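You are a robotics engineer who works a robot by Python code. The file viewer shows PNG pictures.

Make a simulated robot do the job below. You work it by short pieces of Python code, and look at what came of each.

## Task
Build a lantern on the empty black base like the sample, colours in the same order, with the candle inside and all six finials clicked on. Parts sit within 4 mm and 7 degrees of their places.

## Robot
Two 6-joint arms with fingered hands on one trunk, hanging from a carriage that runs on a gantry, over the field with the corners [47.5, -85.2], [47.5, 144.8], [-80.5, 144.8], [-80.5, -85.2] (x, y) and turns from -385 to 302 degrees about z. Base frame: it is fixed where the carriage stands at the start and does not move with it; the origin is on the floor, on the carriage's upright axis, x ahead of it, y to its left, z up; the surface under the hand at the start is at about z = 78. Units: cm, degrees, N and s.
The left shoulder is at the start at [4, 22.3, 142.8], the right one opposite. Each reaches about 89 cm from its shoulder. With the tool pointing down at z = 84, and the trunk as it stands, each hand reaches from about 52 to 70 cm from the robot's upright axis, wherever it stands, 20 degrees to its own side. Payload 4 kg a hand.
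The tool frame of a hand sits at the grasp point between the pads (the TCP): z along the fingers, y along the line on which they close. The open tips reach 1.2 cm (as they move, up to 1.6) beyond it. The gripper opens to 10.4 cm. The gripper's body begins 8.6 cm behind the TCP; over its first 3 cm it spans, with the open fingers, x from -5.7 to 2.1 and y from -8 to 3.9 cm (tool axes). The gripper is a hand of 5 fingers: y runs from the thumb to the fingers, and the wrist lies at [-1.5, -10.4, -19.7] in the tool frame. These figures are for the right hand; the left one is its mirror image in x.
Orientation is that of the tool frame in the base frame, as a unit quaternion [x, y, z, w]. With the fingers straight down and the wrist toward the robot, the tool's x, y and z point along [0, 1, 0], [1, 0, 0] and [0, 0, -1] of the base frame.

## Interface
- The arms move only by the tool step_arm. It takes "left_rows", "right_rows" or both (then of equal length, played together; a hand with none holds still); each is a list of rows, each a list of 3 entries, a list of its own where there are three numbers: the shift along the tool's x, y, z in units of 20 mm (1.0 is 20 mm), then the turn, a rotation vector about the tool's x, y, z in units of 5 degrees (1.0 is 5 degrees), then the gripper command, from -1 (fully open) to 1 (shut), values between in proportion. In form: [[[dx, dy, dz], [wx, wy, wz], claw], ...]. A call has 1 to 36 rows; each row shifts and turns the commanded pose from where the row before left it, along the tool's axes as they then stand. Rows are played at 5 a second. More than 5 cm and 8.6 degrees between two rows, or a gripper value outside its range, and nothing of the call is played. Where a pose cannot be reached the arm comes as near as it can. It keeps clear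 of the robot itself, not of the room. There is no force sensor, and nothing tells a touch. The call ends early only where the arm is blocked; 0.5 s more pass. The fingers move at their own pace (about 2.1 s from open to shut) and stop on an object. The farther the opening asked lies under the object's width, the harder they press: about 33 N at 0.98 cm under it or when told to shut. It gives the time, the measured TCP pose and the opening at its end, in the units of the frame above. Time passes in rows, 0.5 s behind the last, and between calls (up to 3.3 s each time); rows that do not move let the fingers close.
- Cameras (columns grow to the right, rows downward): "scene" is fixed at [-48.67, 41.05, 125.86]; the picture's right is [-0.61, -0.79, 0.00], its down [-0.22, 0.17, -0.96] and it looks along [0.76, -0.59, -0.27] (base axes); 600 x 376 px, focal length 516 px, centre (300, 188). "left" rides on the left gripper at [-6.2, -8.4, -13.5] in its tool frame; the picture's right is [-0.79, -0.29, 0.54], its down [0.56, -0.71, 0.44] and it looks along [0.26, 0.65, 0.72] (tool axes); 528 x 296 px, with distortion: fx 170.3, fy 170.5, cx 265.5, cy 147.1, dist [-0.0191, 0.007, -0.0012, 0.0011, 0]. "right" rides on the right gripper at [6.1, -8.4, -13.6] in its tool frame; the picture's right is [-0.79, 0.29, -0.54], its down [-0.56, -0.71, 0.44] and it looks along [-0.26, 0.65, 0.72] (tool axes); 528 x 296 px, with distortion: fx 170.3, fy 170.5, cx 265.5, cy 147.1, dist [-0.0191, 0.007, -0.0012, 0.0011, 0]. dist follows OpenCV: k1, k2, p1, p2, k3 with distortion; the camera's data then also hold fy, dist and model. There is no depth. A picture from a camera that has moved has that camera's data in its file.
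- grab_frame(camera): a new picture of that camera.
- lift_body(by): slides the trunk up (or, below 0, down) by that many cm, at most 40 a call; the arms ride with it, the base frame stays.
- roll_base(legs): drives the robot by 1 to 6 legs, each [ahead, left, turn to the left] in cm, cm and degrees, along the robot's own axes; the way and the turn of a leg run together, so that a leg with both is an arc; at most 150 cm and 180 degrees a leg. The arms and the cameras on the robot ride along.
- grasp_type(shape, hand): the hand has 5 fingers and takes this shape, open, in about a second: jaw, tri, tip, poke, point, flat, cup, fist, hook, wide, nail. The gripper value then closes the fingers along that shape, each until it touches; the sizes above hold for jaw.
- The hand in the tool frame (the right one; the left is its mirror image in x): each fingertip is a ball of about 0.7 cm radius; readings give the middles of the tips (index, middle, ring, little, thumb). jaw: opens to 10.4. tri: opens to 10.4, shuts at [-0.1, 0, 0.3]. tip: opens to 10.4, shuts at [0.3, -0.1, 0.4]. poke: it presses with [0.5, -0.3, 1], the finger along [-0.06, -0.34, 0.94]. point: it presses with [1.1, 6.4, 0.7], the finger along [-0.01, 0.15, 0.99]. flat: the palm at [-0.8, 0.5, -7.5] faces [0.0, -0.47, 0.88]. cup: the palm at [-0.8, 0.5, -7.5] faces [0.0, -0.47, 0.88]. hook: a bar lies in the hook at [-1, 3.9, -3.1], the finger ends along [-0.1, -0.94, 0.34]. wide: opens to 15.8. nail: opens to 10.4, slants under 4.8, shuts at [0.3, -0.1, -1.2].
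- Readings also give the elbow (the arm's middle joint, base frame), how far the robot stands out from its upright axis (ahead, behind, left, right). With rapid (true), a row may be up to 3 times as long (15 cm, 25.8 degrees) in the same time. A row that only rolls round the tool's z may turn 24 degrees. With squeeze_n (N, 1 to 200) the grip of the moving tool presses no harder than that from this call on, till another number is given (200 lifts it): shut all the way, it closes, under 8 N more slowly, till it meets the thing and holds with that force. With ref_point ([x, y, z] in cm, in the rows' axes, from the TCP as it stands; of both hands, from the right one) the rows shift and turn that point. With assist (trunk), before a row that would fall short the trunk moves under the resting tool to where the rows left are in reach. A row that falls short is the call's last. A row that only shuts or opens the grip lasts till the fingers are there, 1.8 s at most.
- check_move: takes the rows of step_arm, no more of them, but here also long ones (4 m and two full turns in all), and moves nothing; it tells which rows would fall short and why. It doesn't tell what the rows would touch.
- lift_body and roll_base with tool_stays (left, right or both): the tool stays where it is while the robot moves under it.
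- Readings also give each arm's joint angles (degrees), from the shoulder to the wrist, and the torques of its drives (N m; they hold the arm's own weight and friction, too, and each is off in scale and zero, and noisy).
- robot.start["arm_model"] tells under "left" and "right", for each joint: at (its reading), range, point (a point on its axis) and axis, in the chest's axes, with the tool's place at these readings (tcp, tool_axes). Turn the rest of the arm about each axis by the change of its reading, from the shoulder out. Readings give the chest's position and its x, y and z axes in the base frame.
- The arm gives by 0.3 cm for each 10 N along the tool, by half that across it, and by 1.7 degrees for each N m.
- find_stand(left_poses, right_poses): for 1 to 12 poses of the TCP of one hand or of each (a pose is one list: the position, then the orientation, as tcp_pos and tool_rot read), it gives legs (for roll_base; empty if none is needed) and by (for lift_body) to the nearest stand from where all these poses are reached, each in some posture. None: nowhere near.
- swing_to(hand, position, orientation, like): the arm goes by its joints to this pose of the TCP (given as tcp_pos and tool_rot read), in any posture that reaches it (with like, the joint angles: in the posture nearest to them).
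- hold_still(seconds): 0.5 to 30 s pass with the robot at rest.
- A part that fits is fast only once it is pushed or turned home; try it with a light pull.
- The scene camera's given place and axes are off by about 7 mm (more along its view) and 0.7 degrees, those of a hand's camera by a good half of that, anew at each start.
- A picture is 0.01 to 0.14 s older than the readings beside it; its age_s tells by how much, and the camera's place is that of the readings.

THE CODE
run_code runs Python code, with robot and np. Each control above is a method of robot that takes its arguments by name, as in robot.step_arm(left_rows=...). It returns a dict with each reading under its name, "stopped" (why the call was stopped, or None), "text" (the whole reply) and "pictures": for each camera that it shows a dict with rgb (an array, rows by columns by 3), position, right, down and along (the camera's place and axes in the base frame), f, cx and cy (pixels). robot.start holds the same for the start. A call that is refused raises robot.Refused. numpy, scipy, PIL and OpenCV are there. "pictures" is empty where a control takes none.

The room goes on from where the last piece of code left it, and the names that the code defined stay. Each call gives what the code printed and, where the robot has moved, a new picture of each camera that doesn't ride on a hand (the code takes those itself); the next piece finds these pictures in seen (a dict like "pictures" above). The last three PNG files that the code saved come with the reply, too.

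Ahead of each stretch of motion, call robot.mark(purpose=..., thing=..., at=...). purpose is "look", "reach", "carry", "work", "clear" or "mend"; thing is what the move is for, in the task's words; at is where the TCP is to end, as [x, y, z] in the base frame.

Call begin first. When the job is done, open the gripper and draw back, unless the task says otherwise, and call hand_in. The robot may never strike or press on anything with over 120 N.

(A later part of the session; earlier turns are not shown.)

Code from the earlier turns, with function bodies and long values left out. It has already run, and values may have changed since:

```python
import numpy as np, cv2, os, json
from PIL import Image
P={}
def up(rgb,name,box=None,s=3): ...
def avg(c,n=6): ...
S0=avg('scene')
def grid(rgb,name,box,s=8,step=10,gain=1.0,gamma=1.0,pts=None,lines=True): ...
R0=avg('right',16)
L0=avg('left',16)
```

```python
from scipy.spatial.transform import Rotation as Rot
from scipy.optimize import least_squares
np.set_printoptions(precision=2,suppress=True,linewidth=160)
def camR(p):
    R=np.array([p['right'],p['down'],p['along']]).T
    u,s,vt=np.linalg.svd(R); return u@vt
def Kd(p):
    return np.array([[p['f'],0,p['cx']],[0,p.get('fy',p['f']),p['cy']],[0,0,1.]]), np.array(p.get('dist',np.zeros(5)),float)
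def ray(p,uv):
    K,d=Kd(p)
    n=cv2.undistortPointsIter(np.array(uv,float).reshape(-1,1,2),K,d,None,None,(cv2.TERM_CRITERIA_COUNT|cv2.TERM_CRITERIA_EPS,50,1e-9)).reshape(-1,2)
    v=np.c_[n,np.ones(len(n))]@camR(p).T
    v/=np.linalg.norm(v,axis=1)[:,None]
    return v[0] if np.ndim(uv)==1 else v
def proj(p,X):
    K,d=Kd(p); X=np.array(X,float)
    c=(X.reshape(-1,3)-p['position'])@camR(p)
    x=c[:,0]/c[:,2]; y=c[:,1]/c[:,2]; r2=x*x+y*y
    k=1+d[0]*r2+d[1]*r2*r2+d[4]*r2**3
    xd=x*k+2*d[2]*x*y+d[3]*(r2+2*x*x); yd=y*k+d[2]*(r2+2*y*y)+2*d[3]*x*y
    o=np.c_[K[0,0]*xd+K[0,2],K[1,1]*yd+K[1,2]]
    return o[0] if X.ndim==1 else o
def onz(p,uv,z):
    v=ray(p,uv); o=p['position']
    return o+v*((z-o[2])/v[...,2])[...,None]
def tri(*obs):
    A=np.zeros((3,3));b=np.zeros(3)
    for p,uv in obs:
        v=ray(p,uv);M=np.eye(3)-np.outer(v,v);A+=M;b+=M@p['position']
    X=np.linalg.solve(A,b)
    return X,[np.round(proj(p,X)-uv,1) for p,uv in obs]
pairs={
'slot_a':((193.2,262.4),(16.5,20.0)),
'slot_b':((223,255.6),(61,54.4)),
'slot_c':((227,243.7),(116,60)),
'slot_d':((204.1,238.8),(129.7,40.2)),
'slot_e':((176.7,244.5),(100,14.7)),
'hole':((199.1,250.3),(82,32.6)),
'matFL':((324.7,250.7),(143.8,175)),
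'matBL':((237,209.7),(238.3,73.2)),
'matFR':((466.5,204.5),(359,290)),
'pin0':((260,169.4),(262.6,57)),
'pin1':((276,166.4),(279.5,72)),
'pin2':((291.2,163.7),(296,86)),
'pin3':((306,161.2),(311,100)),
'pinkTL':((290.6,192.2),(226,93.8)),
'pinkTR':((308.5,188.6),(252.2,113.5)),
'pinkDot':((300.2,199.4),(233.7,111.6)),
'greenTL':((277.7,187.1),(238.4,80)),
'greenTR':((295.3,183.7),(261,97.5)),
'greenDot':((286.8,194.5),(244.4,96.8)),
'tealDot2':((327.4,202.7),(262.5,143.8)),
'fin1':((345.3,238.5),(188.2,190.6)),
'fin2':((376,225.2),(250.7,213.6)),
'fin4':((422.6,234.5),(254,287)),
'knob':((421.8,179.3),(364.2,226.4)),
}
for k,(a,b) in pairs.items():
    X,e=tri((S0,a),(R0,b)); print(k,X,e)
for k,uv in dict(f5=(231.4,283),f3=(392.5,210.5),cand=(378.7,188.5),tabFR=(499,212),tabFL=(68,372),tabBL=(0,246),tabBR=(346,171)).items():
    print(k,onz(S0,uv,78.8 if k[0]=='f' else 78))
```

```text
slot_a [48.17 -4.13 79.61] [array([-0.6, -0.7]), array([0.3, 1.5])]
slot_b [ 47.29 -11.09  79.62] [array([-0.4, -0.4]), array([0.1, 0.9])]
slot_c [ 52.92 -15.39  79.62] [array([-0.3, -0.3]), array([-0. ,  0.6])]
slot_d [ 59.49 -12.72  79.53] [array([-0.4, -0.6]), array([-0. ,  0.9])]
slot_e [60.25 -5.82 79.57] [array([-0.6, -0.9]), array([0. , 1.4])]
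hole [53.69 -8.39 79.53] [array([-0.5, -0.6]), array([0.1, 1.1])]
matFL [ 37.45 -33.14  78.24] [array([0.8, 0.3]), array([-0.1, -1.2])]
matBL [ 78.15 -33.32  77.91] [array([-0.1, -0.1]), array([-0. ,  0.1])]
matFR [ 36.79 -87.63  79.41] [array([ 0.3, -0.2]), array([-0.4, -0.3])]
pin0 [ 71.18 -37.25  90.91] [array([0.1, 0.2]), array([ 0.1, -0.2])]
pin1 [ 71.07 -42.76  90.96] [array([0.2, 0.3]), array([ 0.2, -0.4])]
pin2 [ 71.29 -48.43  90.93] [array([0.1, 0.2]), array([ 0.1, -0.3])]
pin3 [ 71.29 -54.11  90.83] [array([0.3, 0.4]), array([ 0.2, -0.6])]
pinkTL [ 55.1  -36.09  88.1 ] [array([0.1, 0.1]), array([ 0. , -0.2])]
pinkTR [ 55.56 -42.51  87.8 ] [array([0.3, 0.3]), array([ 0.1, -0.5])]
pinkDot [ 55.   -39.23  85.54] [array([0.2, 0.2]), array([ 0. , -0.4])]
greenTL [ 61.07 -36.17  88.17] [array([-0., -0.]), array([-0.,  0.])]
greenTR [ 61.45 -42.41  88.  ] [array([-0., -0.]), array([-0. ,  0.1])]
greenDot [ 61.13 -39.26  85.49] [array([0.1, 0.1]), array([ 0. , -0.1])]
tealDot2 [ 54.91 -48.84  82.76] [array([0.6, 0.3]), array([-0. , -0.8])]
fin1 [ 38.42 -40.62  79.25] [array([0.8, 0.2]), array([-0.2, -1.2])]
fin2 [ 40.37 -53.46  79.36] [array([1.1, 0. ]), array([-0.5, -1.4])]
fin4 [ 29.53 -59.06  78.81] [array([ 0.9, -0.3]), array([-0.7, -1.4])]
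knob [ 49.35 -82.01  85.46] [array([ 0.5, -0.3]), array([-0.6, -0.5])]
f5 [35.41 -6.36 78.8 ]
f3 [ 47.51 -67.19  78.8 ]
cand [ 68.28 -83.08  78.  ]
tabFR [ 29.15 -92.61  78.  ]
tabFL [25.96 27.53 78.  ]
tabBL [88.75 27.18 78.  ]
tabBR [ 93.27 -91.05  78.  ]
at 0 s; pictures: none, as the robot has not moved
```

```python
import time
up(S0['rgb'],'a.png',None,2.6)
AM=robot.start['arm_model']
def fk(side,q,full=False):
    m=AM[side]; R=np.eye(3); t=np.zeros(3); pts=[]
    for i in range(7):
        a=np.array(m['axis'][i],float); p=np.array(m['point'][i],float)
        pts.append(R@p+t)
        if np.linalg.norm(a)<.5: continue
        Ri=Rot.from_rotvec(a/np.linalg.norm(a)*np.radians(q[i]-m['at'][i])).as_matrix()
        t=R@(p-Ri@p)+t; R=R@Ri
    T=np.array(m['tool_axes']).T
    u,s,vt=np.linalg.svd(T);T=u@vt
    o=(R@np.array(m['tcp'])+t, R@T)
    return o+(np.array(pts),) if full else o
def Rz(a): return Rot.from_euler('z',a,degrees=True).as_matrix()
R_DOWN=np.array([[0,1,0],[1,0,0],[0,0,-1.]]).T
def Rd(yaw): return Rz(yaw)@R_DOWN
IDX=[0,1,3,4,5,6]
def ik(side,pos,R,stand,q0):
    # stand: x,y,heading,chest z
    Rc=Rz(stand[2]); c=np.array([stand[0],stand[1],stand[3]])
    pl=Rc.T@(np.array(pos)-c); Rl=Rc.T@R
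    rg=np.array(AM[side]['range'])[IDX]
    def f(x):
        q=np.zeros(7);q[IDX]=x
        p,Rr=fk(side,q)
        return np.r_[p-pl,20*Rot.from_matrix(Rr@Rl.T).as_rotvec()]
    x0=np.clip(np.array(q0)[IDX],rg[:,0]+.01,rg[:,1]-.01)
    s=least_squares(f,x0,bounds=(rg[:,0],rg[:,1]),xtol=1e-6,ftol=1e-6,max_nfev=40)
    q=np.zeros(7);q[IDX]=s.x
    pts=fk(side,q,True)[2]@Rc.T+c
    return q,np.linalg.norm(s.fun),pts
print(fk('right',robot.start['right_joint angles'],True))
for uv in [(455,347),(520,375)]: print('floor',onz(S0,uv,0))
for uv in [(100,226),(180,208),(240,194),(0,246)]: print('back',onz(S0,uv,78))
for uv in [(117.3,238.5),(153.5,241),(183.5,232.3),(182.5,220)]: print('sample corner',onz(S0,uv,79.7))
for uv in [(105,-0.5),(145.5,25.5),(182.5,28)]: print('sample corner R',onz(R0,uv,79.7))
v=ray(S0,(402,100)); print('corner ray',[S0['position']+v*(x-S0['position'][0])/v[0] for x in (88,90,93)])
print(robot.start['text'])
print([m for m in dir(robot) if not m.startswith('_')])
```

```text
(array([ 36.58, -45.57, -44.44]), array([[-0.,  1., -0.],
       [ 1.,  0.,  0.],
       [ 0., -0., -1.]]), array([[  4.  , -15.23,   0.  ],
       [  4.  , -22.3 ,   0.  ],
       [  1.25, -31.67,  -3.35],
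       [ -2.82, -53.54, -13.07],
       [  5.54, -51.75, -18.87],
       [ 26.14, -47.08, -24.71],
       [ 29.45, -47.07, -29.1 ]]))
floor [  64.53 -130.41    0.  ]
floor [  37.04 -134.36    0.  ]
back [88.31  3.42 78.  ]
back [ 89.67 -20.5   78.  ]
back [ 91.39 -42.43  78.  ]
back [88.75 27.18 78.  ]
sample corner [71.82  4.23 79.7 ]
sample corner [64.84 -2.11 79.7 ]
sample corner [ 65.88 -10.42  79.7 ]
sample corner [ 74.66 -14.31  79.7 ]
sample corner R [65.24 -2.47 79.7 ]
sample corner R [ 66.69 -10.7   79.7 ]
sample corner R [ 75.62 -14.6   79.7 ]
corner ray [array([  88.  , -114.97,  103.97]), array([  90.  , -117.26,  103.65]), array([  93.  , -120.68,  103.17])]
t: 0.0
left_tcp_pos: [59.17, 42.34, 107.76]
left_tool_rot: [0.707, 0.707, -0.001, 0.0]
left_width: 10.36
left_shape: jaw
left_fingertips: [[-1.12, 5.85, 0.36], [1.01, 5.87, 0.44], [3.12, 5.85, -0.01], [5.47, 5.53, -1.81], [0.06, -5.92, 0.2]]
left_joint angles: [25.1, 25.1, 0.0, 92.1, 24.9, -79.9, 0.9]
left_joint torques: [15.92, 6.13, 0.57, 6.29, -1.09, 1.01, -0.11]
left_elbow: [20.24, 37.31, 115.86]
right_tcp_pos: [36.59, -45.54, 98.32]
right_tool_rot: [0.707, 0.708, 0.0, 0.0]
right_width: 10.36
right_shape: jaw
right_fingertips: [[1.09, 5.77, 0.33], [-0.97, 5.89, 0.42], [-3.18, 5.96, -0.03], [-5.48, 5.49, -1.81], [0.0, -5.96, 0.22]]
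right_joint angles: [-39.4, 65.2, 0.0, 118.0, 21.5, -35.7, 46.8]
right_joint torques: [2.57, 14.49, 0.61, 4.81, -0.83, 0.87, 0.03]
right_elbow: [-3.27, -53.43, 129.84]
trunk travel left (down, up): [-76.1, 3.9]
robot x, y, heading: [-0.02, -0.03, 0.3]
stands out: [66.8, 10.0, 48.7, 61.4]
chest position: [0.06, -0.02, 142.8]
chest axes: [[1.0, 0.0, 0.0], [0.0, 1.0, 0.0], [0.0, 0.0, 1.0]]
['Refused', 'start']
at 0 s; pictures: a.png
```

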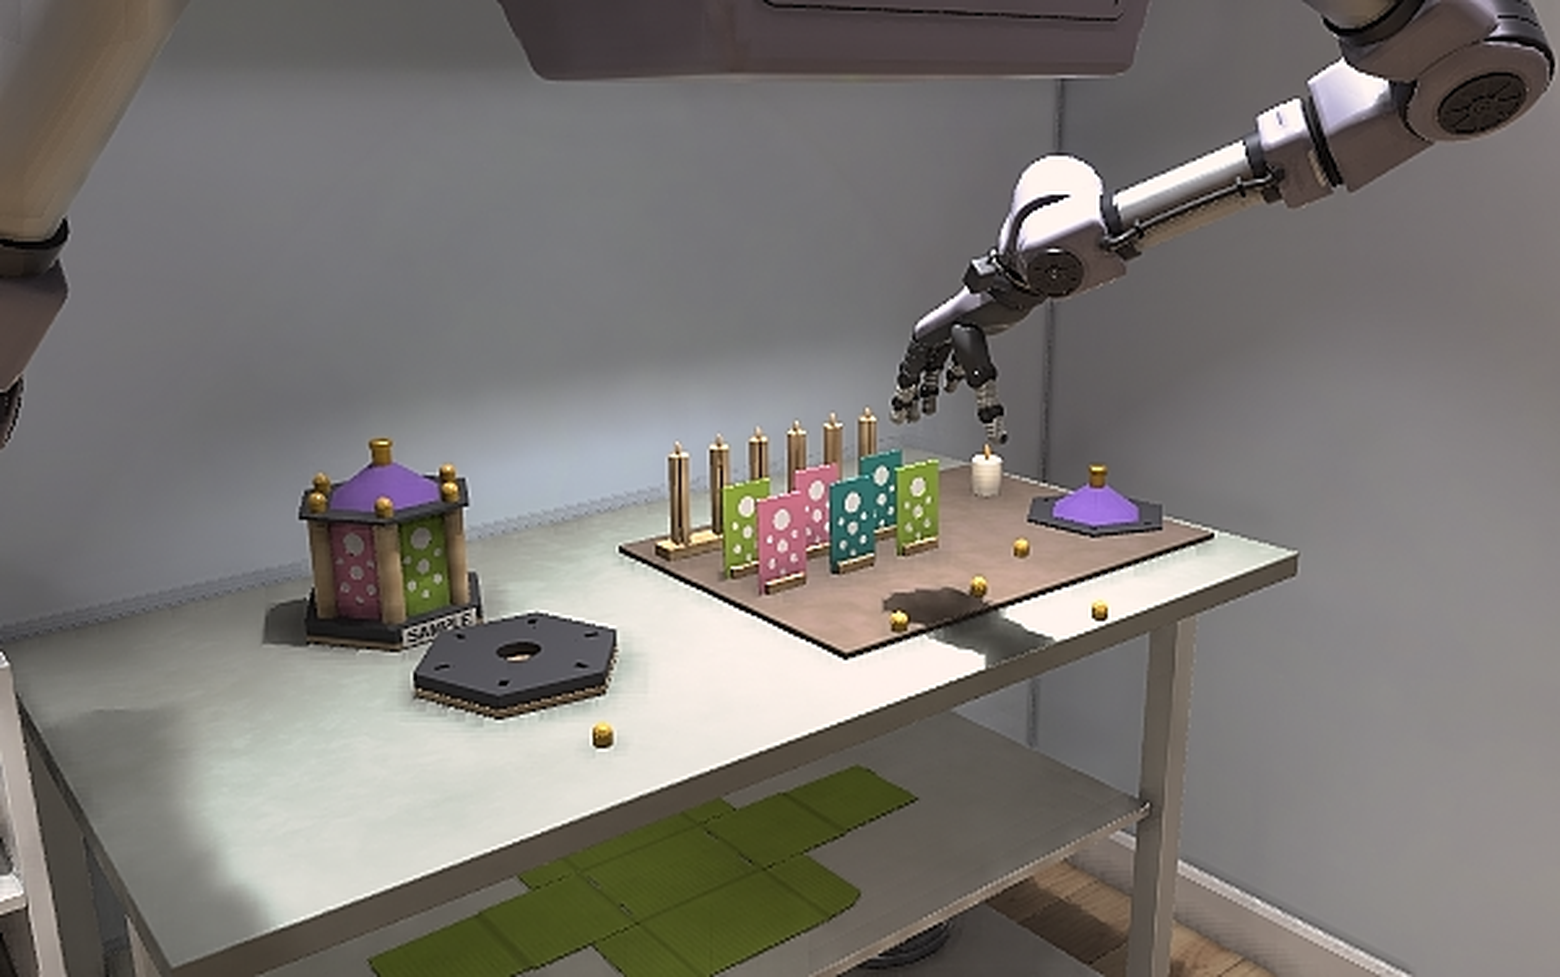

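```python
def ikf(side,pos,R,stand,q0,it=30):
    m=AM[side]
    Rc=Rz(stand[2]); c=np.array([stand[0],stand[1],stand[3]])
    pl=Rc.T@(np.array(pos,float)-c); Rl=Rc.T@R
    rg=np.array(m['range']); q=np.array(q0,float)
    A=np.array(m['axis'],float); Pp=np.array(m['point'],float); at=np.array(m['at'])
    T=np.array(m['tool_axes']).T; tcp=np.array(m['tcp'])
    for k in range(it):
        Rr=np.eye(3);t=np.zeros(3);ax=[];pt=[]
        for i in IDX:
            ax.append(Rr@A[i]);pt.append(Rr@Pp[i]+t)
            Ri=cv2.Rodrigues(A[i]/np.linalg.norm(A[i])*np.radians(q[i]-at[i]))[0]
            t=Rr@(Pp[i]-Ri@Pp[i])+t;Rr=Rr@Ri
        p=Rr@tcp+t; Rt=Rr@T
        e=np.r_[pl-p,20*Rot.from_matrix(Rl@Rt.T).as_rotvec()]
        if np.linalg.norm(e)<0.02: break
        ax=np.array(ax);pt=np.array(pt)
        J=np.r_[np.cross(ax,p-pt).T,20*ax.T]
        dq=np.degrees(np.linalg.solve(J.T@J+0.5*np.eye(6),J.T@e))
        dq*=min(1,25/np.abs(dq).max())
        q[IDX]=np.clip(q[IDX]+dq,rg[IDX,0],rg[IDX,1])
    return q,np.linalg.norm(e),pt@Rc.T+c
def margin(side,q):
    rg=np.array(AM[side]['range'])
    return min((q-rg[:,0])[IDX].min(),(rg[:,1]-q)[IDX].min(),abs(q[5])*1.0,q[3]-12)
Q0=np.array([10,30,0,80,20,-60,10.])
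def yawrange(side,pos,stand,mg=8):
    q,e,_=ikf(side,pos,Rd(0),stand,Q0,60)
    if e>0.1 or margin(side,q)<mg: return None
    out=[]
    for sg in (-1,1):
        qq=q;last=0
        for y in range(10,181,10):
            qq,e,_=ikf(side,pos,Rd(sg*y),stand,qq)
            if e>0.1 or margin(side,qq)<mg: break
            last=sg*y
        out.append(last)
    return out
pts={'p0':(71.2,-37.2,88.8),'p5':(71.2,-65.3,88.8),'p0up':(71.2,-37.2,102),'bC':(53.7,-8.4,88.5),'bup':(53.7,-8.4,102),'b_e':(60.2,-5.7,88.5),'b_f':(54.6,-1.4,88.5),'b_b':(47.2,-11.1,88.5),'cand':(68.3,-83,81.5),'roof':(49.3,-82,85),'fin4':(29.5,-59,79),'fin5':(35.4,-6.4,79)}
for st in [(20,-15,0,142.8),(25,-15,0,142.8),(25,-20,0,142.8),(30,-20,0,142.8),(25,-20,0,135),(20,-20,0,135),(30,-15,0,142.8),(25,-20,20,142.8),(30,-30,30,142.8),(25,-15,-20,142.8)]:
    print(st,{k:yawrange('right',v,st) for k,v in pts.items()})
```

```text
(20, -15, 0, 142.8) {'p0': [-30, 140], 'p5': [-120, 50], 'p0up': [-10, 80], 'bC': None, 'bup': None, 'b_e': None, 'b_f': None, 'b_b': None, 'cand': None, 'roof': [-160, 30], 'fin4': None, 'fin5': None}
(25, -15, 0, 142.8) {'p0': [-20, 100], 'p5': [-150, 80], 'p0up': [0, 70], 'bC': None, 'bup': None, 'b_e': None, 'b_f': None, 'b_b': None, 'cand': None, 'roof': [-180, 40], 'fin4': None, 'fin5': None}
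(25, -20, 0, 142.8) {'p0': None, 'p5': [-170, 100], 'p0up': None, 'bC': None, 'bup': None, 'b_e': None, 'b_f': None, 'b_b': None, 'cand': [-100, 0], 'roof': [0, 90], 'fin4': None, 'fin5': None}
(30, -20, 0, 142.8) {'p0': None, 'p5': [-130, 110], 'p0up': None, 'bC': None, 'bup': None, 'b_e': None, 'b_f': None, 'b_b': None, 'cand': [-120, 20], 'roof': None, 'fin4': None, 'fin5': None}
(25, -20, 0, 135) {'p0': None, 'p5': [-110, 90], 'p0up': None, 'bC': None, 'bup': None, 'b_e': None, 'b_f': None, 'b_b': None, 'cand': [-130, 30], 'roof': None, 'fin4': None, 'fin5': None}
(20, -20, 0, 135) {'p0': None, 'p5': [-120, 100], 'p0up': None, 'bC': None, 'bup': None, 'b_e': None, 'b_f': None, 'b_b': None, 'cand': [-110, 20], 'roof': None, 'fin4': None, 'fin5': None}
(30, -15, 0, 142.8) {'p0': [-10, 100], 'p5': [-140, 120], 'p0up': None, 'bC': None, 'bup': None, 'b_e': None, 'b_f': None, 'b_b': None, 'cand': None, 'roof': [-10, 50], 'fin4': None, 'fin5': None}
(25, -20, 20, 142.8) {'p0': [-100, 120], 'p5': [-120, 130], 'p0up': [-70, 120], 'bC': None, 'bup': None, 'b_e': None, 'b_f': None, 'b_b': None, 'cand': [-130, 10], 'roof': None, 'fin4': None, 'fin5': None}
(30, -30, 30, 142.8) {'p0': [-10, 130], 'p5': None, 'p0up': None, 'bC': None, 'bup': None, 'b_e': None, 'b_f': None, 'b_b': None, 'cand': None, 'roof': None, 'fin4': None, 'fin5': None}
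(25, -15, -20, 142.8) {'p0': None, 'p5': [-100, 40], 'p0up': None, 'bC': None, 'bup': None, 'b_e': None, 'b_f': None, 'b_b': None, 'cand': None, 'roof': [-150, 30], 'fin4': [-170, 120], 'fin5': None}
at 0 s; pictures: none, as the robot has not moved
```

```python
def yawrange(side,pos,stand,mg=6):
    q,e,_=ikf(side,pos,Rd(stand[2]),stand,Q0,60)
    if e>0.1 or margin(side,q)<mg: return None
    out=[]
    for sg in (-1,1):
        qq=q;last=0
        for y in range(15,181,15):
            qq,e,_=ikf(side,pos,Rd(stand[2]+sg*y),stand,qq)
            if e>0.1 or margin(side,qq)<mg: break
            last=sg*y
        out.append(last+stand[2])
    return out
t=time.time()
for st in [(15,10,0,142.8),(20,10,0,142.8),(20,15,0,142.8),(25,10,0,142.8),(20,5,0,142.8),(10,-5,20,142.8),(15,-5,20,142.8),(10,-15,30,142.8),(10,-25,45,142.8),(15,-20,40,142.8),(15,-5,20,132),(10,-15,30,132),(15,10,0,132),(20,10,0,132)]:
    print(st,{k:yawrange('right',v,st) for k,v in pts.items()})
print(time.time()-t)
```

```text
(15, 10, 0, 142.8) {'p0': [-105, 45], 'p5': None, 'p0up': [-135, 75], 'bC': None, 'bup': None, 'b_e': None, 'b_f': None, 'b_b': [0, 105], 'cand': None, 'roof': None, 'fin4': [-15, 0], 'fin5': None}
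(20, 10, 0, 142.8) {'p0': [-120, 60], 'p5': None, 'p0up': [-105, 90], 'bC': None, 'bup': None, 'b_e': None, 'b_f': None, 'b_b': [0, 105], 'cand': None, 'roof': None, 'fin4': [0, 0], 'fin5': None}
(20, 15, 0, 142.8) {'p0': [-120, 45], 'p5': None, 'p0up': [-120, 75], 'bC': [-15, 105], 'bup': None, 'b_e': [0, 105], 'b_f': None, 'b_b': [-30, 105], 'cand': None, 'roof': None, 'fin4': None, 'fin5': [-30, 135]}
(25, 10, 0, 142.8) {'p0': [-165, 90], 'p5': None, 'p0up': [-90, 90], 'bC': None, 'bup': None, 'b_e': None, 'b_f': None, 'b_b': None, 'cand': None, 'roof': None, 'fin4': None, 'fin5': None}
(20, 5, 0, 142.8) {'p0': [-135, 75], 'p5': None, 'p0up': [-105, 90], 'bC': None, 'bup': None, 'b_e': None, 'b_f': None, 'b_b': None, 'cand': None, 'roof': None, 'fin4': None, 'fin5': None}
(10, -5, 20, 142.8) {'p0': [-130, 95], 'p5': None, 'p0up': [-85, 95], 'bC': None, 'bup': None, 'b_e': [20, 125], 'b_f': None, 'b_b': None, 'cand': None, 'roof': None, 'fin4': [20, 200], 'fin5': None}
(15, -5, 20, 142.8) {'p0': [-130, 140], 'p5': None, 'p0up': [-70, 110], 'bC': None, 'bup': None, 'b_e': None, 'b_f': None, 'b_b': None, 'cand': None, 'roof': None, 'fin4': None, 'fin5': None}
(10, -15, 30, 142.8) {'p0': [-120, 135], 'p5': [-120, 30], 'p0up': [-60, 120], 'bC': None, 'bup': None, 'b_e': [30, 150], 'b_f': None, 'b_b': None, 'cand': None, 'roof': None, 'fin4': None, 'fin5': None}
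(10, -25, 45, 142.8) {'p0': [-90, 150], 'p5': [45, 60], 'p0up': None, 'bC': [45, 150], 'bup': None, 'b_e': [0, 165], 'b_f': None, 'b_b': None, 'cand': None, 'roof': None, 'fin4': None, 'fin5': None}
(15, -20, 40, 142.8) {'p0': [-80, 160], 'p5': [40, 70], 'p0up': None, 'bC': None, 'bup': None, 'b_e': [40, 145], 'b_f': None, 'b_b': None, 'cand': None, 'roof': None, 'fin4': None, 'fin5': None}
(15, -5, 20, 132) {'p0': [-70, 110], 'p5': [5, 35], 'p0up': None, 'bC': None, 'bup': None, 'b_e': None, 'b_f': None, 'b_b': None, 'cand': None, 'roof': None, 'fin4': None, 'fin5': None}
(10, -15, 30, 132) {'p0': [-60, 120], 'p5': None, 'p0up': None, 'bC': None, 'bup': None, 'b_e': None, 'b_f': None, 'b_b': None, 'cand': None, 'roof': None, 'fin4': None, 'fin5': None}
(15, 10, 0, 132) {'p0': [-135, 75], 'p5': None, 'p0up': [-90, 60], 'bC': None, 'bup': None, 'b_e': None, 'b_f': None, 'b_b': None, 'cand': None, 'roof': None, 'fin4': None, 'fin5': None}
(20, 10, 0, 132) {'p0': [-120, 90], 'p5': None, 'p0up': [-75, 75], 'bC': None, 'bup': None, 'b_e': None, 'b_f': None, 'b_b': None, 'cand': None, 'roof': None, 'fin4': None, 'fin5': None}
2.568795680999756
at 0 s; pictures: none, as the robot has not moved
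```

```python
for st in [(15,10,0,142.8),(20,15,0,142.8),(10,-15,30,142.8)]:
    for yw in (-60,-30,0,45,90):
        q,e,pt=ikf('right',pts['bC'],Rd(yw),st,Q0,80); print(st,yw,q,round(e,2),pt[2],pt[4])
for q in [[0,0,0,0,0,0,0],[0,0,0,90,0,0,0],[0,20,0,90,0,0,0],[0,-20,0,90,0,0,0]]:
    p,R,pt=fk('right',q,True); print(q,p,'\n',pt)
```

```text
(15, 10, 0, 142.8) -60 [-10.18 -23.     0.    91.23 -63.01 -64.62  70.2 ] 4.58 [ 16.38   1.14 111.09] [ 47.04  -2.73 107.45]
(15, 10, 0, 142.8) -30 [-15.32 -23.     0.   100.5  -44.07 -51.58  33.08] 2.18 [ 13.55   1.14 111.45] [ 43.82  -5.7  107.95]
(15, 10, 0, 142.8) 0 [-15.89 -18.33   0.   108.67 -13.38 -55.1   -7.05] 0.0 [ 12.97  -1.48 110.56] [ 43.25  -9.9  108.22]
(15, 10, 0, 142.8) 45 [ -9.99  -2.27   0.   110.34  24.33 -74.37 -47.08] 0.0 [ 16.02 -10.94 108.42] [ 47.36 -16.85 108.22]
(15, 10, 0, 142.8) 90 [  2.5    2.84   0.    99.32  40.43 -99.12 -82.47] 0.0 [ 23.52 -14.   108.6 ] [ 55.19 -18.85 108.22]
(20, 15, 0, 142.8) -60 [-18.37 -23.     0.   101.24 -56.05 -63.34  65.98] 0.28 [ 16.89   6.14 111.79] [ 47.16  -0.26 108.18]
(20, 15, 0, 142.8) -30 [-23.25 -18.99   0.   109.54 -35.34 -52.1   30.56] 0.0 [ 13.93   3.89 111.71] [ 43.9   -4.47 108.22]
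(20, 15, 0, 142.8) 0 [-24.33  -8.94   0.   116.39  -5.24 -54.87  -4.84] 0.0 [ 12.75  -1.95 110.58] [ 43.25  -9.9  108.22]
(20, 15, 0, 142.8) 45 [-19.33   9.77   0.   117.09  33.96 -69.47 -43.48] 0.0 [ 15.63 -13.14 109.8 ] [ 47.36 -16.85 108.22]
(20, 15, 0, 142.8) 90 [ -6.41  13.64   0.   107.33  50.89 -95.87 -80.45] 0.0 [ 23.28 -15.42 109.23] [ 55.19 -18.85 108.22]
(10, -15, 30, 142.8) -60 [  3.41 -23.     0.    74.84 -65.42 -86.37 101.72] 5.5 [ 22.14 -18.22 111.36] [ 48.95  -3.02 107.1 ]
(10, -15, 30, 142.8) -30 [ -5.91 -23.     0.    85.78 -65.4  -65.76  72.9 ] 6.07 [ 17.68 -20.8  110.98] [ 45.59  -7.62 107.12]
(10, -15, 30, 142.8) 0 [-11.34 -23.     0.    95.55 -47.87 -51.68  35.69] 4.02 [ 15.07 -22.3  111.15] [ 44.31 -11.95 107.66]
(10, -15, 30, 142.8) 45 [-10.76 -16.47   0.   106.53  -2.8  -60.43 -22.64] 0.0 [ 16.98 -25.46 109.82] [ 47.36 -16.85 108.22]
(10, -15, 30, 142.8) 90 [ -2.12  -3.19   0.   103.49  28.72 -82.47 -59.65] 0.0 [ 25.18 -29.78 108.36] [ 55.19 -18.85 108.22]
[0, 0, 0, 0, 0, 0, 0] [  0.47 -27.05 -87.33] 
 [[  4.   -15.23   0.  ]
 [  4.   -22.3    0.  ]
 [  4.   -22.3  -10.32]
 [  7.03 -22.3  -34.41]
 [  4.   -22.3  -44.29]
 [  3.99 -28.55 -65.29]
 [  3.99 -28.55 -70.79]]
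[0, 0, 0, 90, 0, 0, 0] [ 59.95 -27.06 -40.96] 
 [[  4.   -15.23   0.  ]
 [  4.   -22.3    0.  ]
 [  4.   -22.3  -10.32]
 [  7.03 -22.3  -34.41]
 [ 16.9  -22.3  -37.44]
 [ 37.91 -28.55 -37.44]
 [ 43.41 -28.55 -37.44]]
[0, 20, 0, 90, 0, 0, 0] [ 59.95 -40.78 -36.87] 
 [[  4.   -15.23   0.  ]
 [  4.   -22.3    0.  ]
 [  4.   -25.83  -9.7 ]
 [  7.03 -34.07 -32.33]
 [ 16.9  -35.1  -35.18]
 [ 37.91 -40.98 -33.05]
 [ 43.41 -40.98 -33.04]]
[0, -20, 0, 90, 0, 0, 0] [ 59.95 -12.76 -40.12] 
 [[  4.   -15.23   0.  ]
 [  4.   -22.3    0.  ]
 [  4.   -18.77  -9.7 ]
 [  7.03 -10.53 -32.33]
 [ 16.9   -9.5  -35.18]
 [ 37.91 -15.37 -37.32]
 [ 43.41 -15.37 -37.32]]
at 0 s; pictures: none, as the robot has not moved
```

```python
def rodv(a,th):
    K=np.array([[0,-a[2],a[1]],[a[2],0,-a[0]],[-a[1],a[0],0]])
    return np.eye(3)+np.sin(th)[:,None,None]*K+(1-np.cos(th))[:,None,None]*(K@K)
def ikb(side,pl,Rl,q0,it=8):
    m=AM[side]; rg=np.array(m['range']); q=q0.copy(); N=len(q)
    A=np.array(m['axis'],float); Pp=np.array(m['point'],float); at=np.array(m['at'])
    T=np.array(m['tool_axes']).T; tcp=np.array(m['tcp'])
    for k in range(it+1):
        Rr=np.tile(np.eye(3),(N,1,1));t=np.zeros((N,3));ax=[];pt=[]
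        for i in IDX:
            ax.append(Rr@A[i]);pt.append(Rr@Pp[i]+t)
            Ri=rodv(A[i]/np.linalg.norm(A[i]),np.radians(q[:,i]-at[i]))
            t=np.einsum('nij,nj->ni',Rr,Pp[i]-Ri@Pp[i])+t;Rr=Rr@Ri
        p=Rr@tcp+t;Rt=Rr@T
        E=Rl@Rt.transpose(0,2,1)
        w=0.5*np.stack([E[:,2,1]-E[:,1,2],E[:,0,2]-E[:,2,0],E[:,1,0]-E[:,0,1]],1)
        e=np.c_[pl-p,20*w]
        if k==it: break
        ax=np.stack(ax,1);pt=np.stack(pt,1)
        J=np.concatenate([np.cross(ax,p[:,None]-pt),20*ax],2).transpose(0,2,1)
        Jt=J.transpose(0,2,1)
        dq=np.degrees(np.linalg.solve(Jt@J+0.5*np.eye(6),Jt@e[...,None])[...,0])
        dq*=np.minimum(1,25/(np.abs(dq).max(1)+1e-9))[:,None]
        q[:,IDX]=np.clip(q[:,IDX]+dq,rg[IDX,0],rg[IDX,1])
    err=np.linalg.norm(e,axis=1)+10*(np.trace(E,axis1=1,axis2=2)<2)
    mg=np.minimum((q-rg[:,0])[:,IDX].min(1),(rg[:,1]-q)[:,IDX].min(1))
    mg=np.minimum.reduce([mg,np.abs(q[:,5])-8,q[:,3]-22,np.abs(90-q[:,1])-5])
    return q,np.where(err<0.15,mg,-10*np.minimum(err,5))
YAWS=np.arange(-150,181,15)
def table(side,stands,points):
    S=np.array(stands,float);Pn=np.array(points,float);ns=len(S);npn=len(Pn)
    Rc=Rot.from_euler('z',S[:,2:3],degrees=True).as_matrix()
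    pl=np.einsum('sji,spj->spi',Rc,Pn[None]-S[:,None,[0,1,3]]).reshape(-1,3)
    RcT=np.repeat(Rc.transpose(0,2,1),npn,0)
    out=np.zeros((ns*npn,len(YAWS)))
    i0=list(YAWS).index(15)
    qs,out[:,i0]=ikb(side,pl,RcT@Rd(15),np.tile(Q0,(ns*npn,1)),15)
    for rng in (range(i0+1,len(YAWS)),range(i0-1,-1,-1)):
        q=qs
        for i in rng:
            q,out[:,i]=ikb(side,pl,RcT@Rd(YAWS[i]),q,5)
    return out.reshape(ns,npn,-1)
BC=np.array([53.7,-8.4]);TH=22.7+60*np.arange(6)
posts=[(71.2,-37.2-5.6*k) for k in range(6)]
slots=[BC+7.05*np.array([np.cos(np.radians(t)),np.sin(np.radians(t))]) for t in TH]
points=[(*p,88.8) for p in posts]+[(*p,97) for p in posts]+[(*p,88.5) for p in slots]+[(*p,100) for p in slots]
stands=[]
for h in (-15,0,15,30):
  for z in (142.8,130):
    for sx in (22,28,34,40):
      for sy in (-30,-24,-18,-12,-6,0):
        o=Rz(h)@np.array([4,-22.3,0]); stands.append((sx-o[0],sy-o[1],h,z))
t=time.time();T=table('right',stands,points);print(time.time()-t)
import itertools
def best_assign(Ts):
    G=np.minimum(Ts[0:6],Ts[6:12]);Pl=np.minimum(Ts[12:18],Ts[18:24])
    M=np.full((6,6),-99.);Y={}
    for j in range(6):
        for rot in (TH[j]+90,TH[j]+90-360,TH[j]+90-720):
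            pv=np.interp(YAWS+rot,YAWS,Pl[j],left=-99,right=-99)
            for k in range(6):
                v=np.minimum(G[k],pv);i=v.argmax()
                if v[i]>M[k,j]:M[k,j]=v[i];Y[k,j]=(YAWS[i],YAWS[i]+rot)
    b=max(itertools.permutations(range(6)),key=lambda pm:sorted(M[k,pm[k]] for k in range(6)))
    return [round(M[k,b[k]]) for k in range(6)],b,[Y.get((k,b[k])) for k in range(6)]
res=[(best_assign(T[i]),stands[i]) for i in range(len(stands))]
res.sort(key=lambda r:sorted(r[0][0]),reverse=True)
for r in res[:10]: print(np.array(r[1]),r[0][0],r[0][1],np.array(r[0][2]).round().tolist())
```

```text
1.7920632362365723
[  7.39  -6.69  30.   142.8 ] [2, 2, 1, 1, 4, 13] (3, 2, 0, 4, 5, 1) [[90.0, 23.0], [-120.0, 113.0], [0.0, 113.0], [-45.0, -52.0], [15.0, 68.0], [-75.0, 98.0]]
[ 13.39 -12.69  30.   142.8 ] [11, 3, 14, 10, 7, 0] (4, 3, 0, 5, 2, 1) [[105.0, 98.0], [150.0, 83.0], [-45.0, 68.0], [60.0, 113.0], [-120.0, 113.0], [-90.0, 83.0]]
[ 19.39 -12.69  30.   142.8 ] [9, 10, 0, -9, -9, -3] (5, 0, 1, 4, 3, 2) [[15.0, 68.0], [-30.0, 83.0], [-60.0, 113.0], [90.0, 83.0], [165.0, 98.0], [-120.0, 113.0]]
[  7.39 -12.69  30.   142.8 ] [-10, 12, -4, 2, -1, -1] (3, 1, 2, 0, 4, 5) [[120.0, 53.0], [-75.0, 98.0], [-120.0, 113.0], [0.0, 113.0], [15.0, 8.0], [-15.0, 38.0]]
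[ 19.39  -6.69  30.   142.8 ] [12, -2, -12, -22, -12, -23] (0, 1, 3, 5, 2, 4) [[-30.0, 83.0], [-60.0, 113.0], [180.0, 113.0], [75.0, 128.0], [-135.0, 98.0], [30.0, 23.0]]
[ 12.36  -3.5   15.   142.8 ] [-24, 5, 11, 13, 2, -4] (3, 2, 4, 0, 1, 5) [[105.0, 38.0], [-120.0, 113.0], [60.0, 53.0], [-45.0, 68.0], [-90.0, 83.0], [0.0, 53.0]]
[ 18.36   2.5   15.   142.8 ] [-24, 7, -5, 14, 5, 15] (3, 4, 2, 5, 1, 0) [[135.0, 68.0], [90.0, 83.0], [-150.0, 83.0], [30.0, 83.0], [-90.0, 83.0], [-45.0, 68.0]]
[ 24.    4.3   0.  142.8] [-26, 5, 1, -5, 12, -5] (3, 4, 2, 0, 5, 1) [[120.0, 53.0], [90.0, 83.0], [-135.0, 98.0], [-45.0, 68.0], [0.0, 53.0], [-75.0, 98.0]]
[ 12.36  -3.5   15.   130.  ] [1, 4, -29, -3, -17, -2] (4, 5, 3, 0, 2, 1) [[105.0, 98.0], [-15.0, 38.0], [135.0, 68.0], [-60.0, 53.0], [-135.0, 98.0], [-90.0, 83.0]]
[ 12.36  -9.5   15.   142.8 ] [-26, 6, 12, 0, -29, 13] (3, 0, 4, 2, 1, 5) [[135.0, 68.0], [-30.0, 83.0], [75.0, 68.0], [-120.0, 113.0], [-60.0, 113.0], [15.0, 68.0]]
at 0 s; pictures: none, as the robot has not moved
```

```python
def table(side,stands,points):
    S=np.array(stands,float);Pn=np.array(points,float);ns=len(S);npn=len(Pn)
    Rc=Rot.from_euler('z',S[:,2:3],degrees=True).as_matrix()
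    pl=np.einsum('sji,spj->spi',Rc,Pn[None]-S[:,None,[0,1,3]]).reshape(-1,3)
    RcT=np.repeat(Rc.transpose(0,2,1),npn,0)
    out=np.zeros((ns*npn,len(YAWS)))
    i0=list(YAWS).index(30 if side=='right' else -30)
    qs,out[:,i0]=ikb(side,pl,RcT@Rd(YAWS[i0]),np.tile(Q0,(ns*npn,1)),15)
    for rng in (range(i0+1,len(YAWS)),range(i0-1,-1,-1)):
        q=qs
        for i in rng:
            q,out[:,i]=ikb(side,pl,RcT@Rd(YAWS[i]),q,5)
    return out.reshape(ns,npn,-1)
YAWS=np.arange(-180,181,15)
ALL={}
for side,hs,sys_ in (('right',(20,30,40,50),(-38,-34,-30,-26,-22,-18)),('left',(-15,-30,-45,-60),(-58,-52,-46,-40,-34))):
    stands=[]
    for h in hs:
      for z in (146,138):
        for sx in (20,24,28,32,36,40):
          for sy in sys_:
            o=Rz(h)@np.array([4,-22.3 if side=='right' else 22.3,0]); stands.append((sx-o[0],sy-o[1],h,z))
    T=table(side,stands,points)
    res=[(best_assign(T[i]),stands[i],i) for i in range(len(stands))]
    res.sort(key=lambda r:sorted(r[0][0]),reverse=True)
    ALL[side]=(T,res)
    for r in res[:6]: print(side,np.array(r[1]),r[0][0],r[0][1],np.array(r[0][2]).round().tolist())
```

```text
right [  0.35 -26.73  50.   146.  ] [36, 22, 6, 13, 15, 7] (0, 1, 3, 2, 4, 5) [[-30.0, 83.0], [-60.0, 113.0], [75.0, 8.0], [-105.0, 128.0], [45.0, 38.0], [30.0, 83.0]]
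right [  2.6  -15.49  40.   146.  ] [21, 4, 8, 28, 8, 19] (4, 3, 2, 0, 1, 5) [[30.0, 23.0], [75.0, 8.0], [-105.0, 128.0], [-60.0, 53.0], [-90.0, 83.0], [-60.0, -7.0]]
right [ 10.6  -19.49  40.   146.  ] [14, 11, 5, 4, 15, 10] (1, 3, 0, 2, 5, 4) [[-60.0, 113.0], [150.0, 83.0], [-15.0, 98.0], [-120.0, 113.0], [60.0, 113.0], [45.0, 38.0]]
right [  6.6  -15.49  40.   146.  ] [7, 4, 4, 16, 13, 21] (3, 2, 0, 5, 4, 1) [[105.0, 38.0], [-105.0, 128.0], [-15.0, 98.0], [45.0, 98.0], [30.0, 23.0], [-90.0, 83.0]]
right [ 17.39  -0.69  30.   146.  ] [2, 4, 18, 5, 9, 11] (3, 2, 5, 4, 0, 1) [[165.0, 98.0], [-120.0, 113.0], [60.0, 113.0], [30.0, 23.0], [15.0, 128.0], [-90.0, 83.0]]
right [  6.6  -19.49  40.   146.  ] [7, 2, 2, 18, 2, 14] (3, 2, 0, 4, 1, 5) [[120.0, 53.0], [-105.0, 128.0], [15.0, 128.0], [60.0, 53.0], [-45.0, 128.0], [30.0, 83.0]]
left [ 18.36 -54.5  -15.   146.  ] [13, 7, 9, 10, -3, 2] (1, 4, 5, 0, 2, 3) [[60.0, -127.0], [90.0, 83.0], [-15.0, 38.0], [-45.0, 68.0], [-45.0, -172.0], [-105.0, -172.0]]
left [ 14.36 -54.5  -15.   146.  ] [-16, 21, 13, 18, 12, -1] (0, 5, 2, 4, 1, 3) [[135.0, -112.0], [-15.0, 38.0], [-15.0, -142.0], [-105.0, -112.0], [-75.0, 98.0], [-60.0, -127.0]]
left [ 18.36 -60.5  -15.   146.  ] [21, 12, -2, -2, -22, -4] (5, 4, 2, 1, 0, 3) [[30.0, 83.0], [90.0, 83.0], [-30.0, -157.0], [120.0, -67.0], [-165.0, -52.0], [-105.0, -172.0]]
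left [ 14.36 -60.5  -15.   146.  ] [20, -27, -22, 9, 6, 0] (4, 0, 1, 5, 2, 3) [[75.0, 68.0], [-150.0, -37.0], [120.0, -67.0], [0.0, 53.0], [-15.0, -142.0], [-60.0, -127.0]]
left [ 10.36 -54.5  -15.   146.  ] [-5, -42, 12, 16, 15, 7] (1, 0, 2, 3, 4, 5) [[105.0, -82.0], [-135.0, -22.0], [0.0, -127.0], [-60.0, -127.0], [-75.0, -82.0], [-60.0, -7.0]]
left [ 22.36 -54.5  -15.   146.  ] [10, -1, -30, -42, -25, -14] (4, 0, 1, 2, 3, 5) [[75.0, 68.0], [-30.0, 83.0], [-45.0, 128.0], [-15.0, -142.0], [-165.0, 128.0], [-150.0, -97.0]]
at 0 s; pictures: none, as the robot has not moved
```

```python
faces=[BC+6.1*np.array([np.cos(np.radians(t+30)),np.sin(np.radians(t+30))]) for t in TH]
pan=[(55.1,-39.3),(55,-48.8),(55,-58.4),(61.2,-39.3),(61.2,-48.8),(61.2,-58.4)]
points2=points+[(*p,87) for p in pan]+[(*p,99) for p in pan]+[(*p,88) for p in faces]+[(*p,99) for p in faces]
def rng(v,m=8):
    ok=v>=m; s='';i=0
    while i<len(ok):
        if ok[i]:
            j=i
            while j+1<len(ok) and ok[j+1]: j+=1
            s+='[%d,%d]'%(YAWS[i],YAWS[j]); i=j
        i+=1
    return s or '-'
sts=[(0,-26,50,146),(0,-20,45,142.8),(0,-10,40,142.8),(5,-5,35,142.8),(0,0,30,142.8),(10,10,15,142.8),(15,25,0,142.8),(15,-5,10,142.8),(15,-20,10,142.8)]
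T=table('right',sts,points2)
for s,Ts in zip(sts,T):
    print(s)
    print('  posts',[rng(np.minimum(Ts[k],Ts[6+k])) for k in range(6)])
    print('  slots',[rng(np.minimum(Ts[12+k],Ts[18+k])) for k in range(6)])
    print('  panel',[rng(np.minimum(Ts[24+k],Ts[30+k])) for k in range(6)])
    print('  faces',[rng(np.minimum(Ts[36+k],Ts[42+k])) for k in range(6)])
```

```text
(0, -26, 50, 146)
  posts ['[-90,90]', '[-90,15][60,75]', '[45,75]', '[45,60]', '-', '-']
  slots ['[-45,120]', '[-45,135]', '[45,135]', '[15,135]', '[-45,135]', '[-45,135]']
  panel ['[-45,-15]', '-', '-', '[105,165]', '[-90,-75]', '-']
  faces ['[-45,135]', '[15,135]', '[30,135]', '[-45,135]', '[-45,135]', '[-60,135]']
(0, -20, 45, 142.8)
  posts ['[-75,90]', '[45,75]', '[-90,-45][45,60]', '[-105,-60]', '-', '-']
  slots ['[-45,120]', '[0,120]', '[45,120]', '[15,135]', '[-45,135]', '[-45,135]']
  panel ['[-45,-45]', '-', '-', '[-60,-60][120,150]', '-', '-']
  faces ['[-60,135]', '[30,120]', '[30,120]', '[-45,135]', '[-45,135]', '[-45,135]']
(0, -10, 40, 142.8)
  posts ['[-90,60]', '[-90,-15]', '-', '-', '[-60,-60]', '-']
  slots ['[-60,120]', '[-60,120]', '[15,120]', '[-45,135]', '[-45,135]', '[-45,135]']
  panel ['-', '-', '-', '[120,120]', '-', '-']
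  faces ['[-60,120]', '[0,120]', '[0,135]', '[-45,135]', '[-45,135]', '[-60,120]']
(5, -5, 35, 142.8)
  posts ['[-90,0]', '[-105,-30]', '-', '-', '[-75,-75]', '-']
  slots ['[-60,120]', '[15,120]', '[30,120]', '[0,0][90,135]', '[-45,135]', '[-45,135]']
  panel ['[150,180]', '-', '-', '[135,150]', '-', '-']
  faces ['[-60,120]', '[30,120]', '[15,135]', '[-60,135]', '[-60,135]', '[-60,120]']
(0, 0, 30, 142.8)
  posts ['[-75,30]', '-', '-', '-', '-', '-']
  slots ['[-60,120]', '[-60,105]', '[0,120]', '[-60,135]', '[-60,135]', '[-60,120]']
  panel ['[-90,-75][90,120]', '-', '-', '-', '-', '-']
  faces ['[-60,120]', '[-15,120]', '[-60,120]', '[-60,135]', '[-60,120]', '[-60,120]']
(10, 10, 15, 142.8)
  posts ['[-90,30]', '-', '-', '-', '-', '-']
  slots ['[-30,90]', '[15,90]', '[75,105]', '[-15,-15][75,120]', '[-75,120]', '[-75,105]']
  panel ['-', '-', '-', '[60,60]', '-', '-']
  faces ['[0,90]', '[15,105]', '[0,0][60,105]', '[-75,120]', '[-75,105]', '[-75,105]']
(15, 25, 0, 142.8)
  posts ['[-45,-30]', '-', '-', '-', '-', '-']
  slots ['[-90,90]', '[-15,90]', '[-30,-15][45,105]', '[-90,15]', '[-90,105]', '[-90,90]']
  panel ['[-120,30]', '-', '-', '[-90,0]', '-', '-']
  faces ['[-45,90]', '[-30,90]', '[-90,105]', '[-90,105]', '[-90,90]', '[-90,90]']
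(15, -5, 10, 142.8)
  posts ['[-90,105]', '[-105,90]', '[-105,60]', '[-105,45]', '[-90,30]', '-']
  slots ['-', '-', '-', '-', '[60,75]', '[60,75]']
  panel ['[-75,15]', '[-75,-45]', '[90,105]', '[-75,105]', '[-75,-15]', '[60,60]']
  faces ['-', '-', '-', '[75,75]', '[60,75]', '[75,75]']
(15, -20, 10, 142.8)
  posts ['[-90,90]', '[-90,90]', '[-90,105]', '[-90,90]', '[-105,75]', '[-120,60]']
  slots ['-', '-', '-', '-', '-', '-']
  panel ['[0,105]', '[-75,120]', '[-75,-15]', '[-15,90]', '[-75,105]', '[-75,105]']
  faces ['-', '-', '-', '-', '-', '-']
at 0 s; pictures: none, as the robot has not moved
```

```python
LOG=[]; ST={'r':robot.start}
def upd(r,show=True):
    ST['r']=r; LOG.append({k:v for k,v in r.items() if k!='pictures'})
    if show:
        p,R=pose(); e=(Rot.from_matrix(R@R_DOWN.T))
        print('t %.1f'%r['t'],'pos',p,'yaw %.2f'%yawof(R),'ztilt',np.degrees(R[:2,2]),'w',r['right_width'],'q',np.array(r['right_joint angles']).round(0),'stand',r['robot x, y, heading'],r['chest position'][2],'STOP' if r['stopped'] else '',r['stopped'] or '')
    return r
def pose(r=None):
    r=r or ST['r']; return np.array(r['right_tcp_pos'],float),Rot.from_quat(r['right_tool_rot']).as_matrix()
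def yawof(R): return np.degrees(np.arctan2(R[1,1]-R[0,0],R[0,1]+R[1,0]))
def stand():
    r=ST['r']; ca=np.array(r['chest axes'][0]); return (*r['robot x, y, heading'],r['chest position'][2])
def roll_to(x,y,h):
    s=stand(); d=Rz(s[2]).T@np.array([x-s[0],y-s[1],0]); dh=h-s[2]; a=np.radians(dh)
    if abs(dh)<1: dh=0;a=0
    if a: d=Rz(-dh/2)@d*(a/2)/np.sin(a/2)
    return upd(robot.roll_base(legs=[[float(d[0]),float(d[1]),float(dh)]]))
VIEWS={}
def shot(name,n=10,cam='right'):
    p=avg(cam,n); p['tp'],p['tR']=pose(); p['tips']=np.array(ST['r']['right_fingertips']); p['w']=ST['r']['right_width']; VIEWS[name]=p; return p
R0['tp'],R0['tR']=pose(); VIEWS['R0']=R0
robot.mark(purpose='reach',thing='candle',at=[68.3,-83,81.5])
r=upd(robot.grasp_type(shape='tri',hand='right')); print(r['right_fingertips'])
r=upd(robot.roll_base(legs=[[15,-45,0]])); print(r['text'])
R1=shot('R1'); L1=avg('left',12)
up(R1['rgb'],'a.png',None,3); up(L1['rgb'],'b.png',None,3)
```

```text
t 0.9 pos [ 36.59 -45.54  98.33] yaw 0.00 ztilt [0. 0.] w 10.37 q [-39.  65.   0. 118.  21. -36.  47.] stand [-0.02, -0.03, 0.3] 142.8  
[[1.09, 5.77, 0.33], [-0.97, 5.89, 0.42], [-2.65, -0.71, -5.12], [-4.19, -1.11, -5.46], [0.0, -5.96, 0.22]]
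t 4.0 pos [ 51.29 -91.48  98.43] yaw -0.08 ztilt [0. 0.] w 10.37 q [-39.  65.   0. 118.  22. -36.  47.] stand [14.72, -45.68, -0.0] 142.89  
t: 4.0
left_tcp_pos: [74.13, -3.59, 107.76]
left_tool_rot: [0.708, 0.706, -0.001, 0.0]
left_width: 10.36
left_shape: jaw
left_fingertips: [[-1.12, 5.85, 0.36], [1.01, 5.87, 0.44], [3.12, 5.85, -0.01], [5.47, 5.53, -1.81], [0.06, -5.92, 0.2]]
left_joint angles: [25.1, 25.1, 0.0, 92.1, 24.9, -79.9, 0.9]
left_joint torques: [15.66, 6.09, 0.47, 6.43, -1.12, 1.06, -0.08]
left_elbow: [35.0, -8.72, 115.9]
right_tcp_pos: [51.29, -91.48, 98.43]
right_tool_rot: [0.708, 0.707, 0.0, 0.0]
right_width: 10.37
right_shape: tri
right_fingertips: [[1.09, 5.77, 0.33], [-0.97, 5.89, 0.42], [-2.58, -0.76, -5.54], [-4.21, -1.0, -6.25], [0.02, -5.95, 0.26]]
right_joint angles: [-39.4, 65.2, 0.0, 118.0, 21.5, -35.7, 46.8]
right_joint torques: [2.84, 14.04, 0.49, 4.83, -0.83, 0.79, 0.07]
right_elbow: [11.72, -99.08, 129.8]
trunk travel left (down, up): [-76.1, 3.9]
robot x, y, heading: [14.72, -45.68, -0.0]
stands out: [66.8, 10.0, 48.7, 61.4]
chest position: [14.77, -45.59, 142.89]
chest axes: [[1.0, -0.0033, 0.0], [0.0033, 1.0, -0.0001], [0.0, 0.0001, 1.0]]
at 4 s; pictures: scene, a.png, b.png
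```

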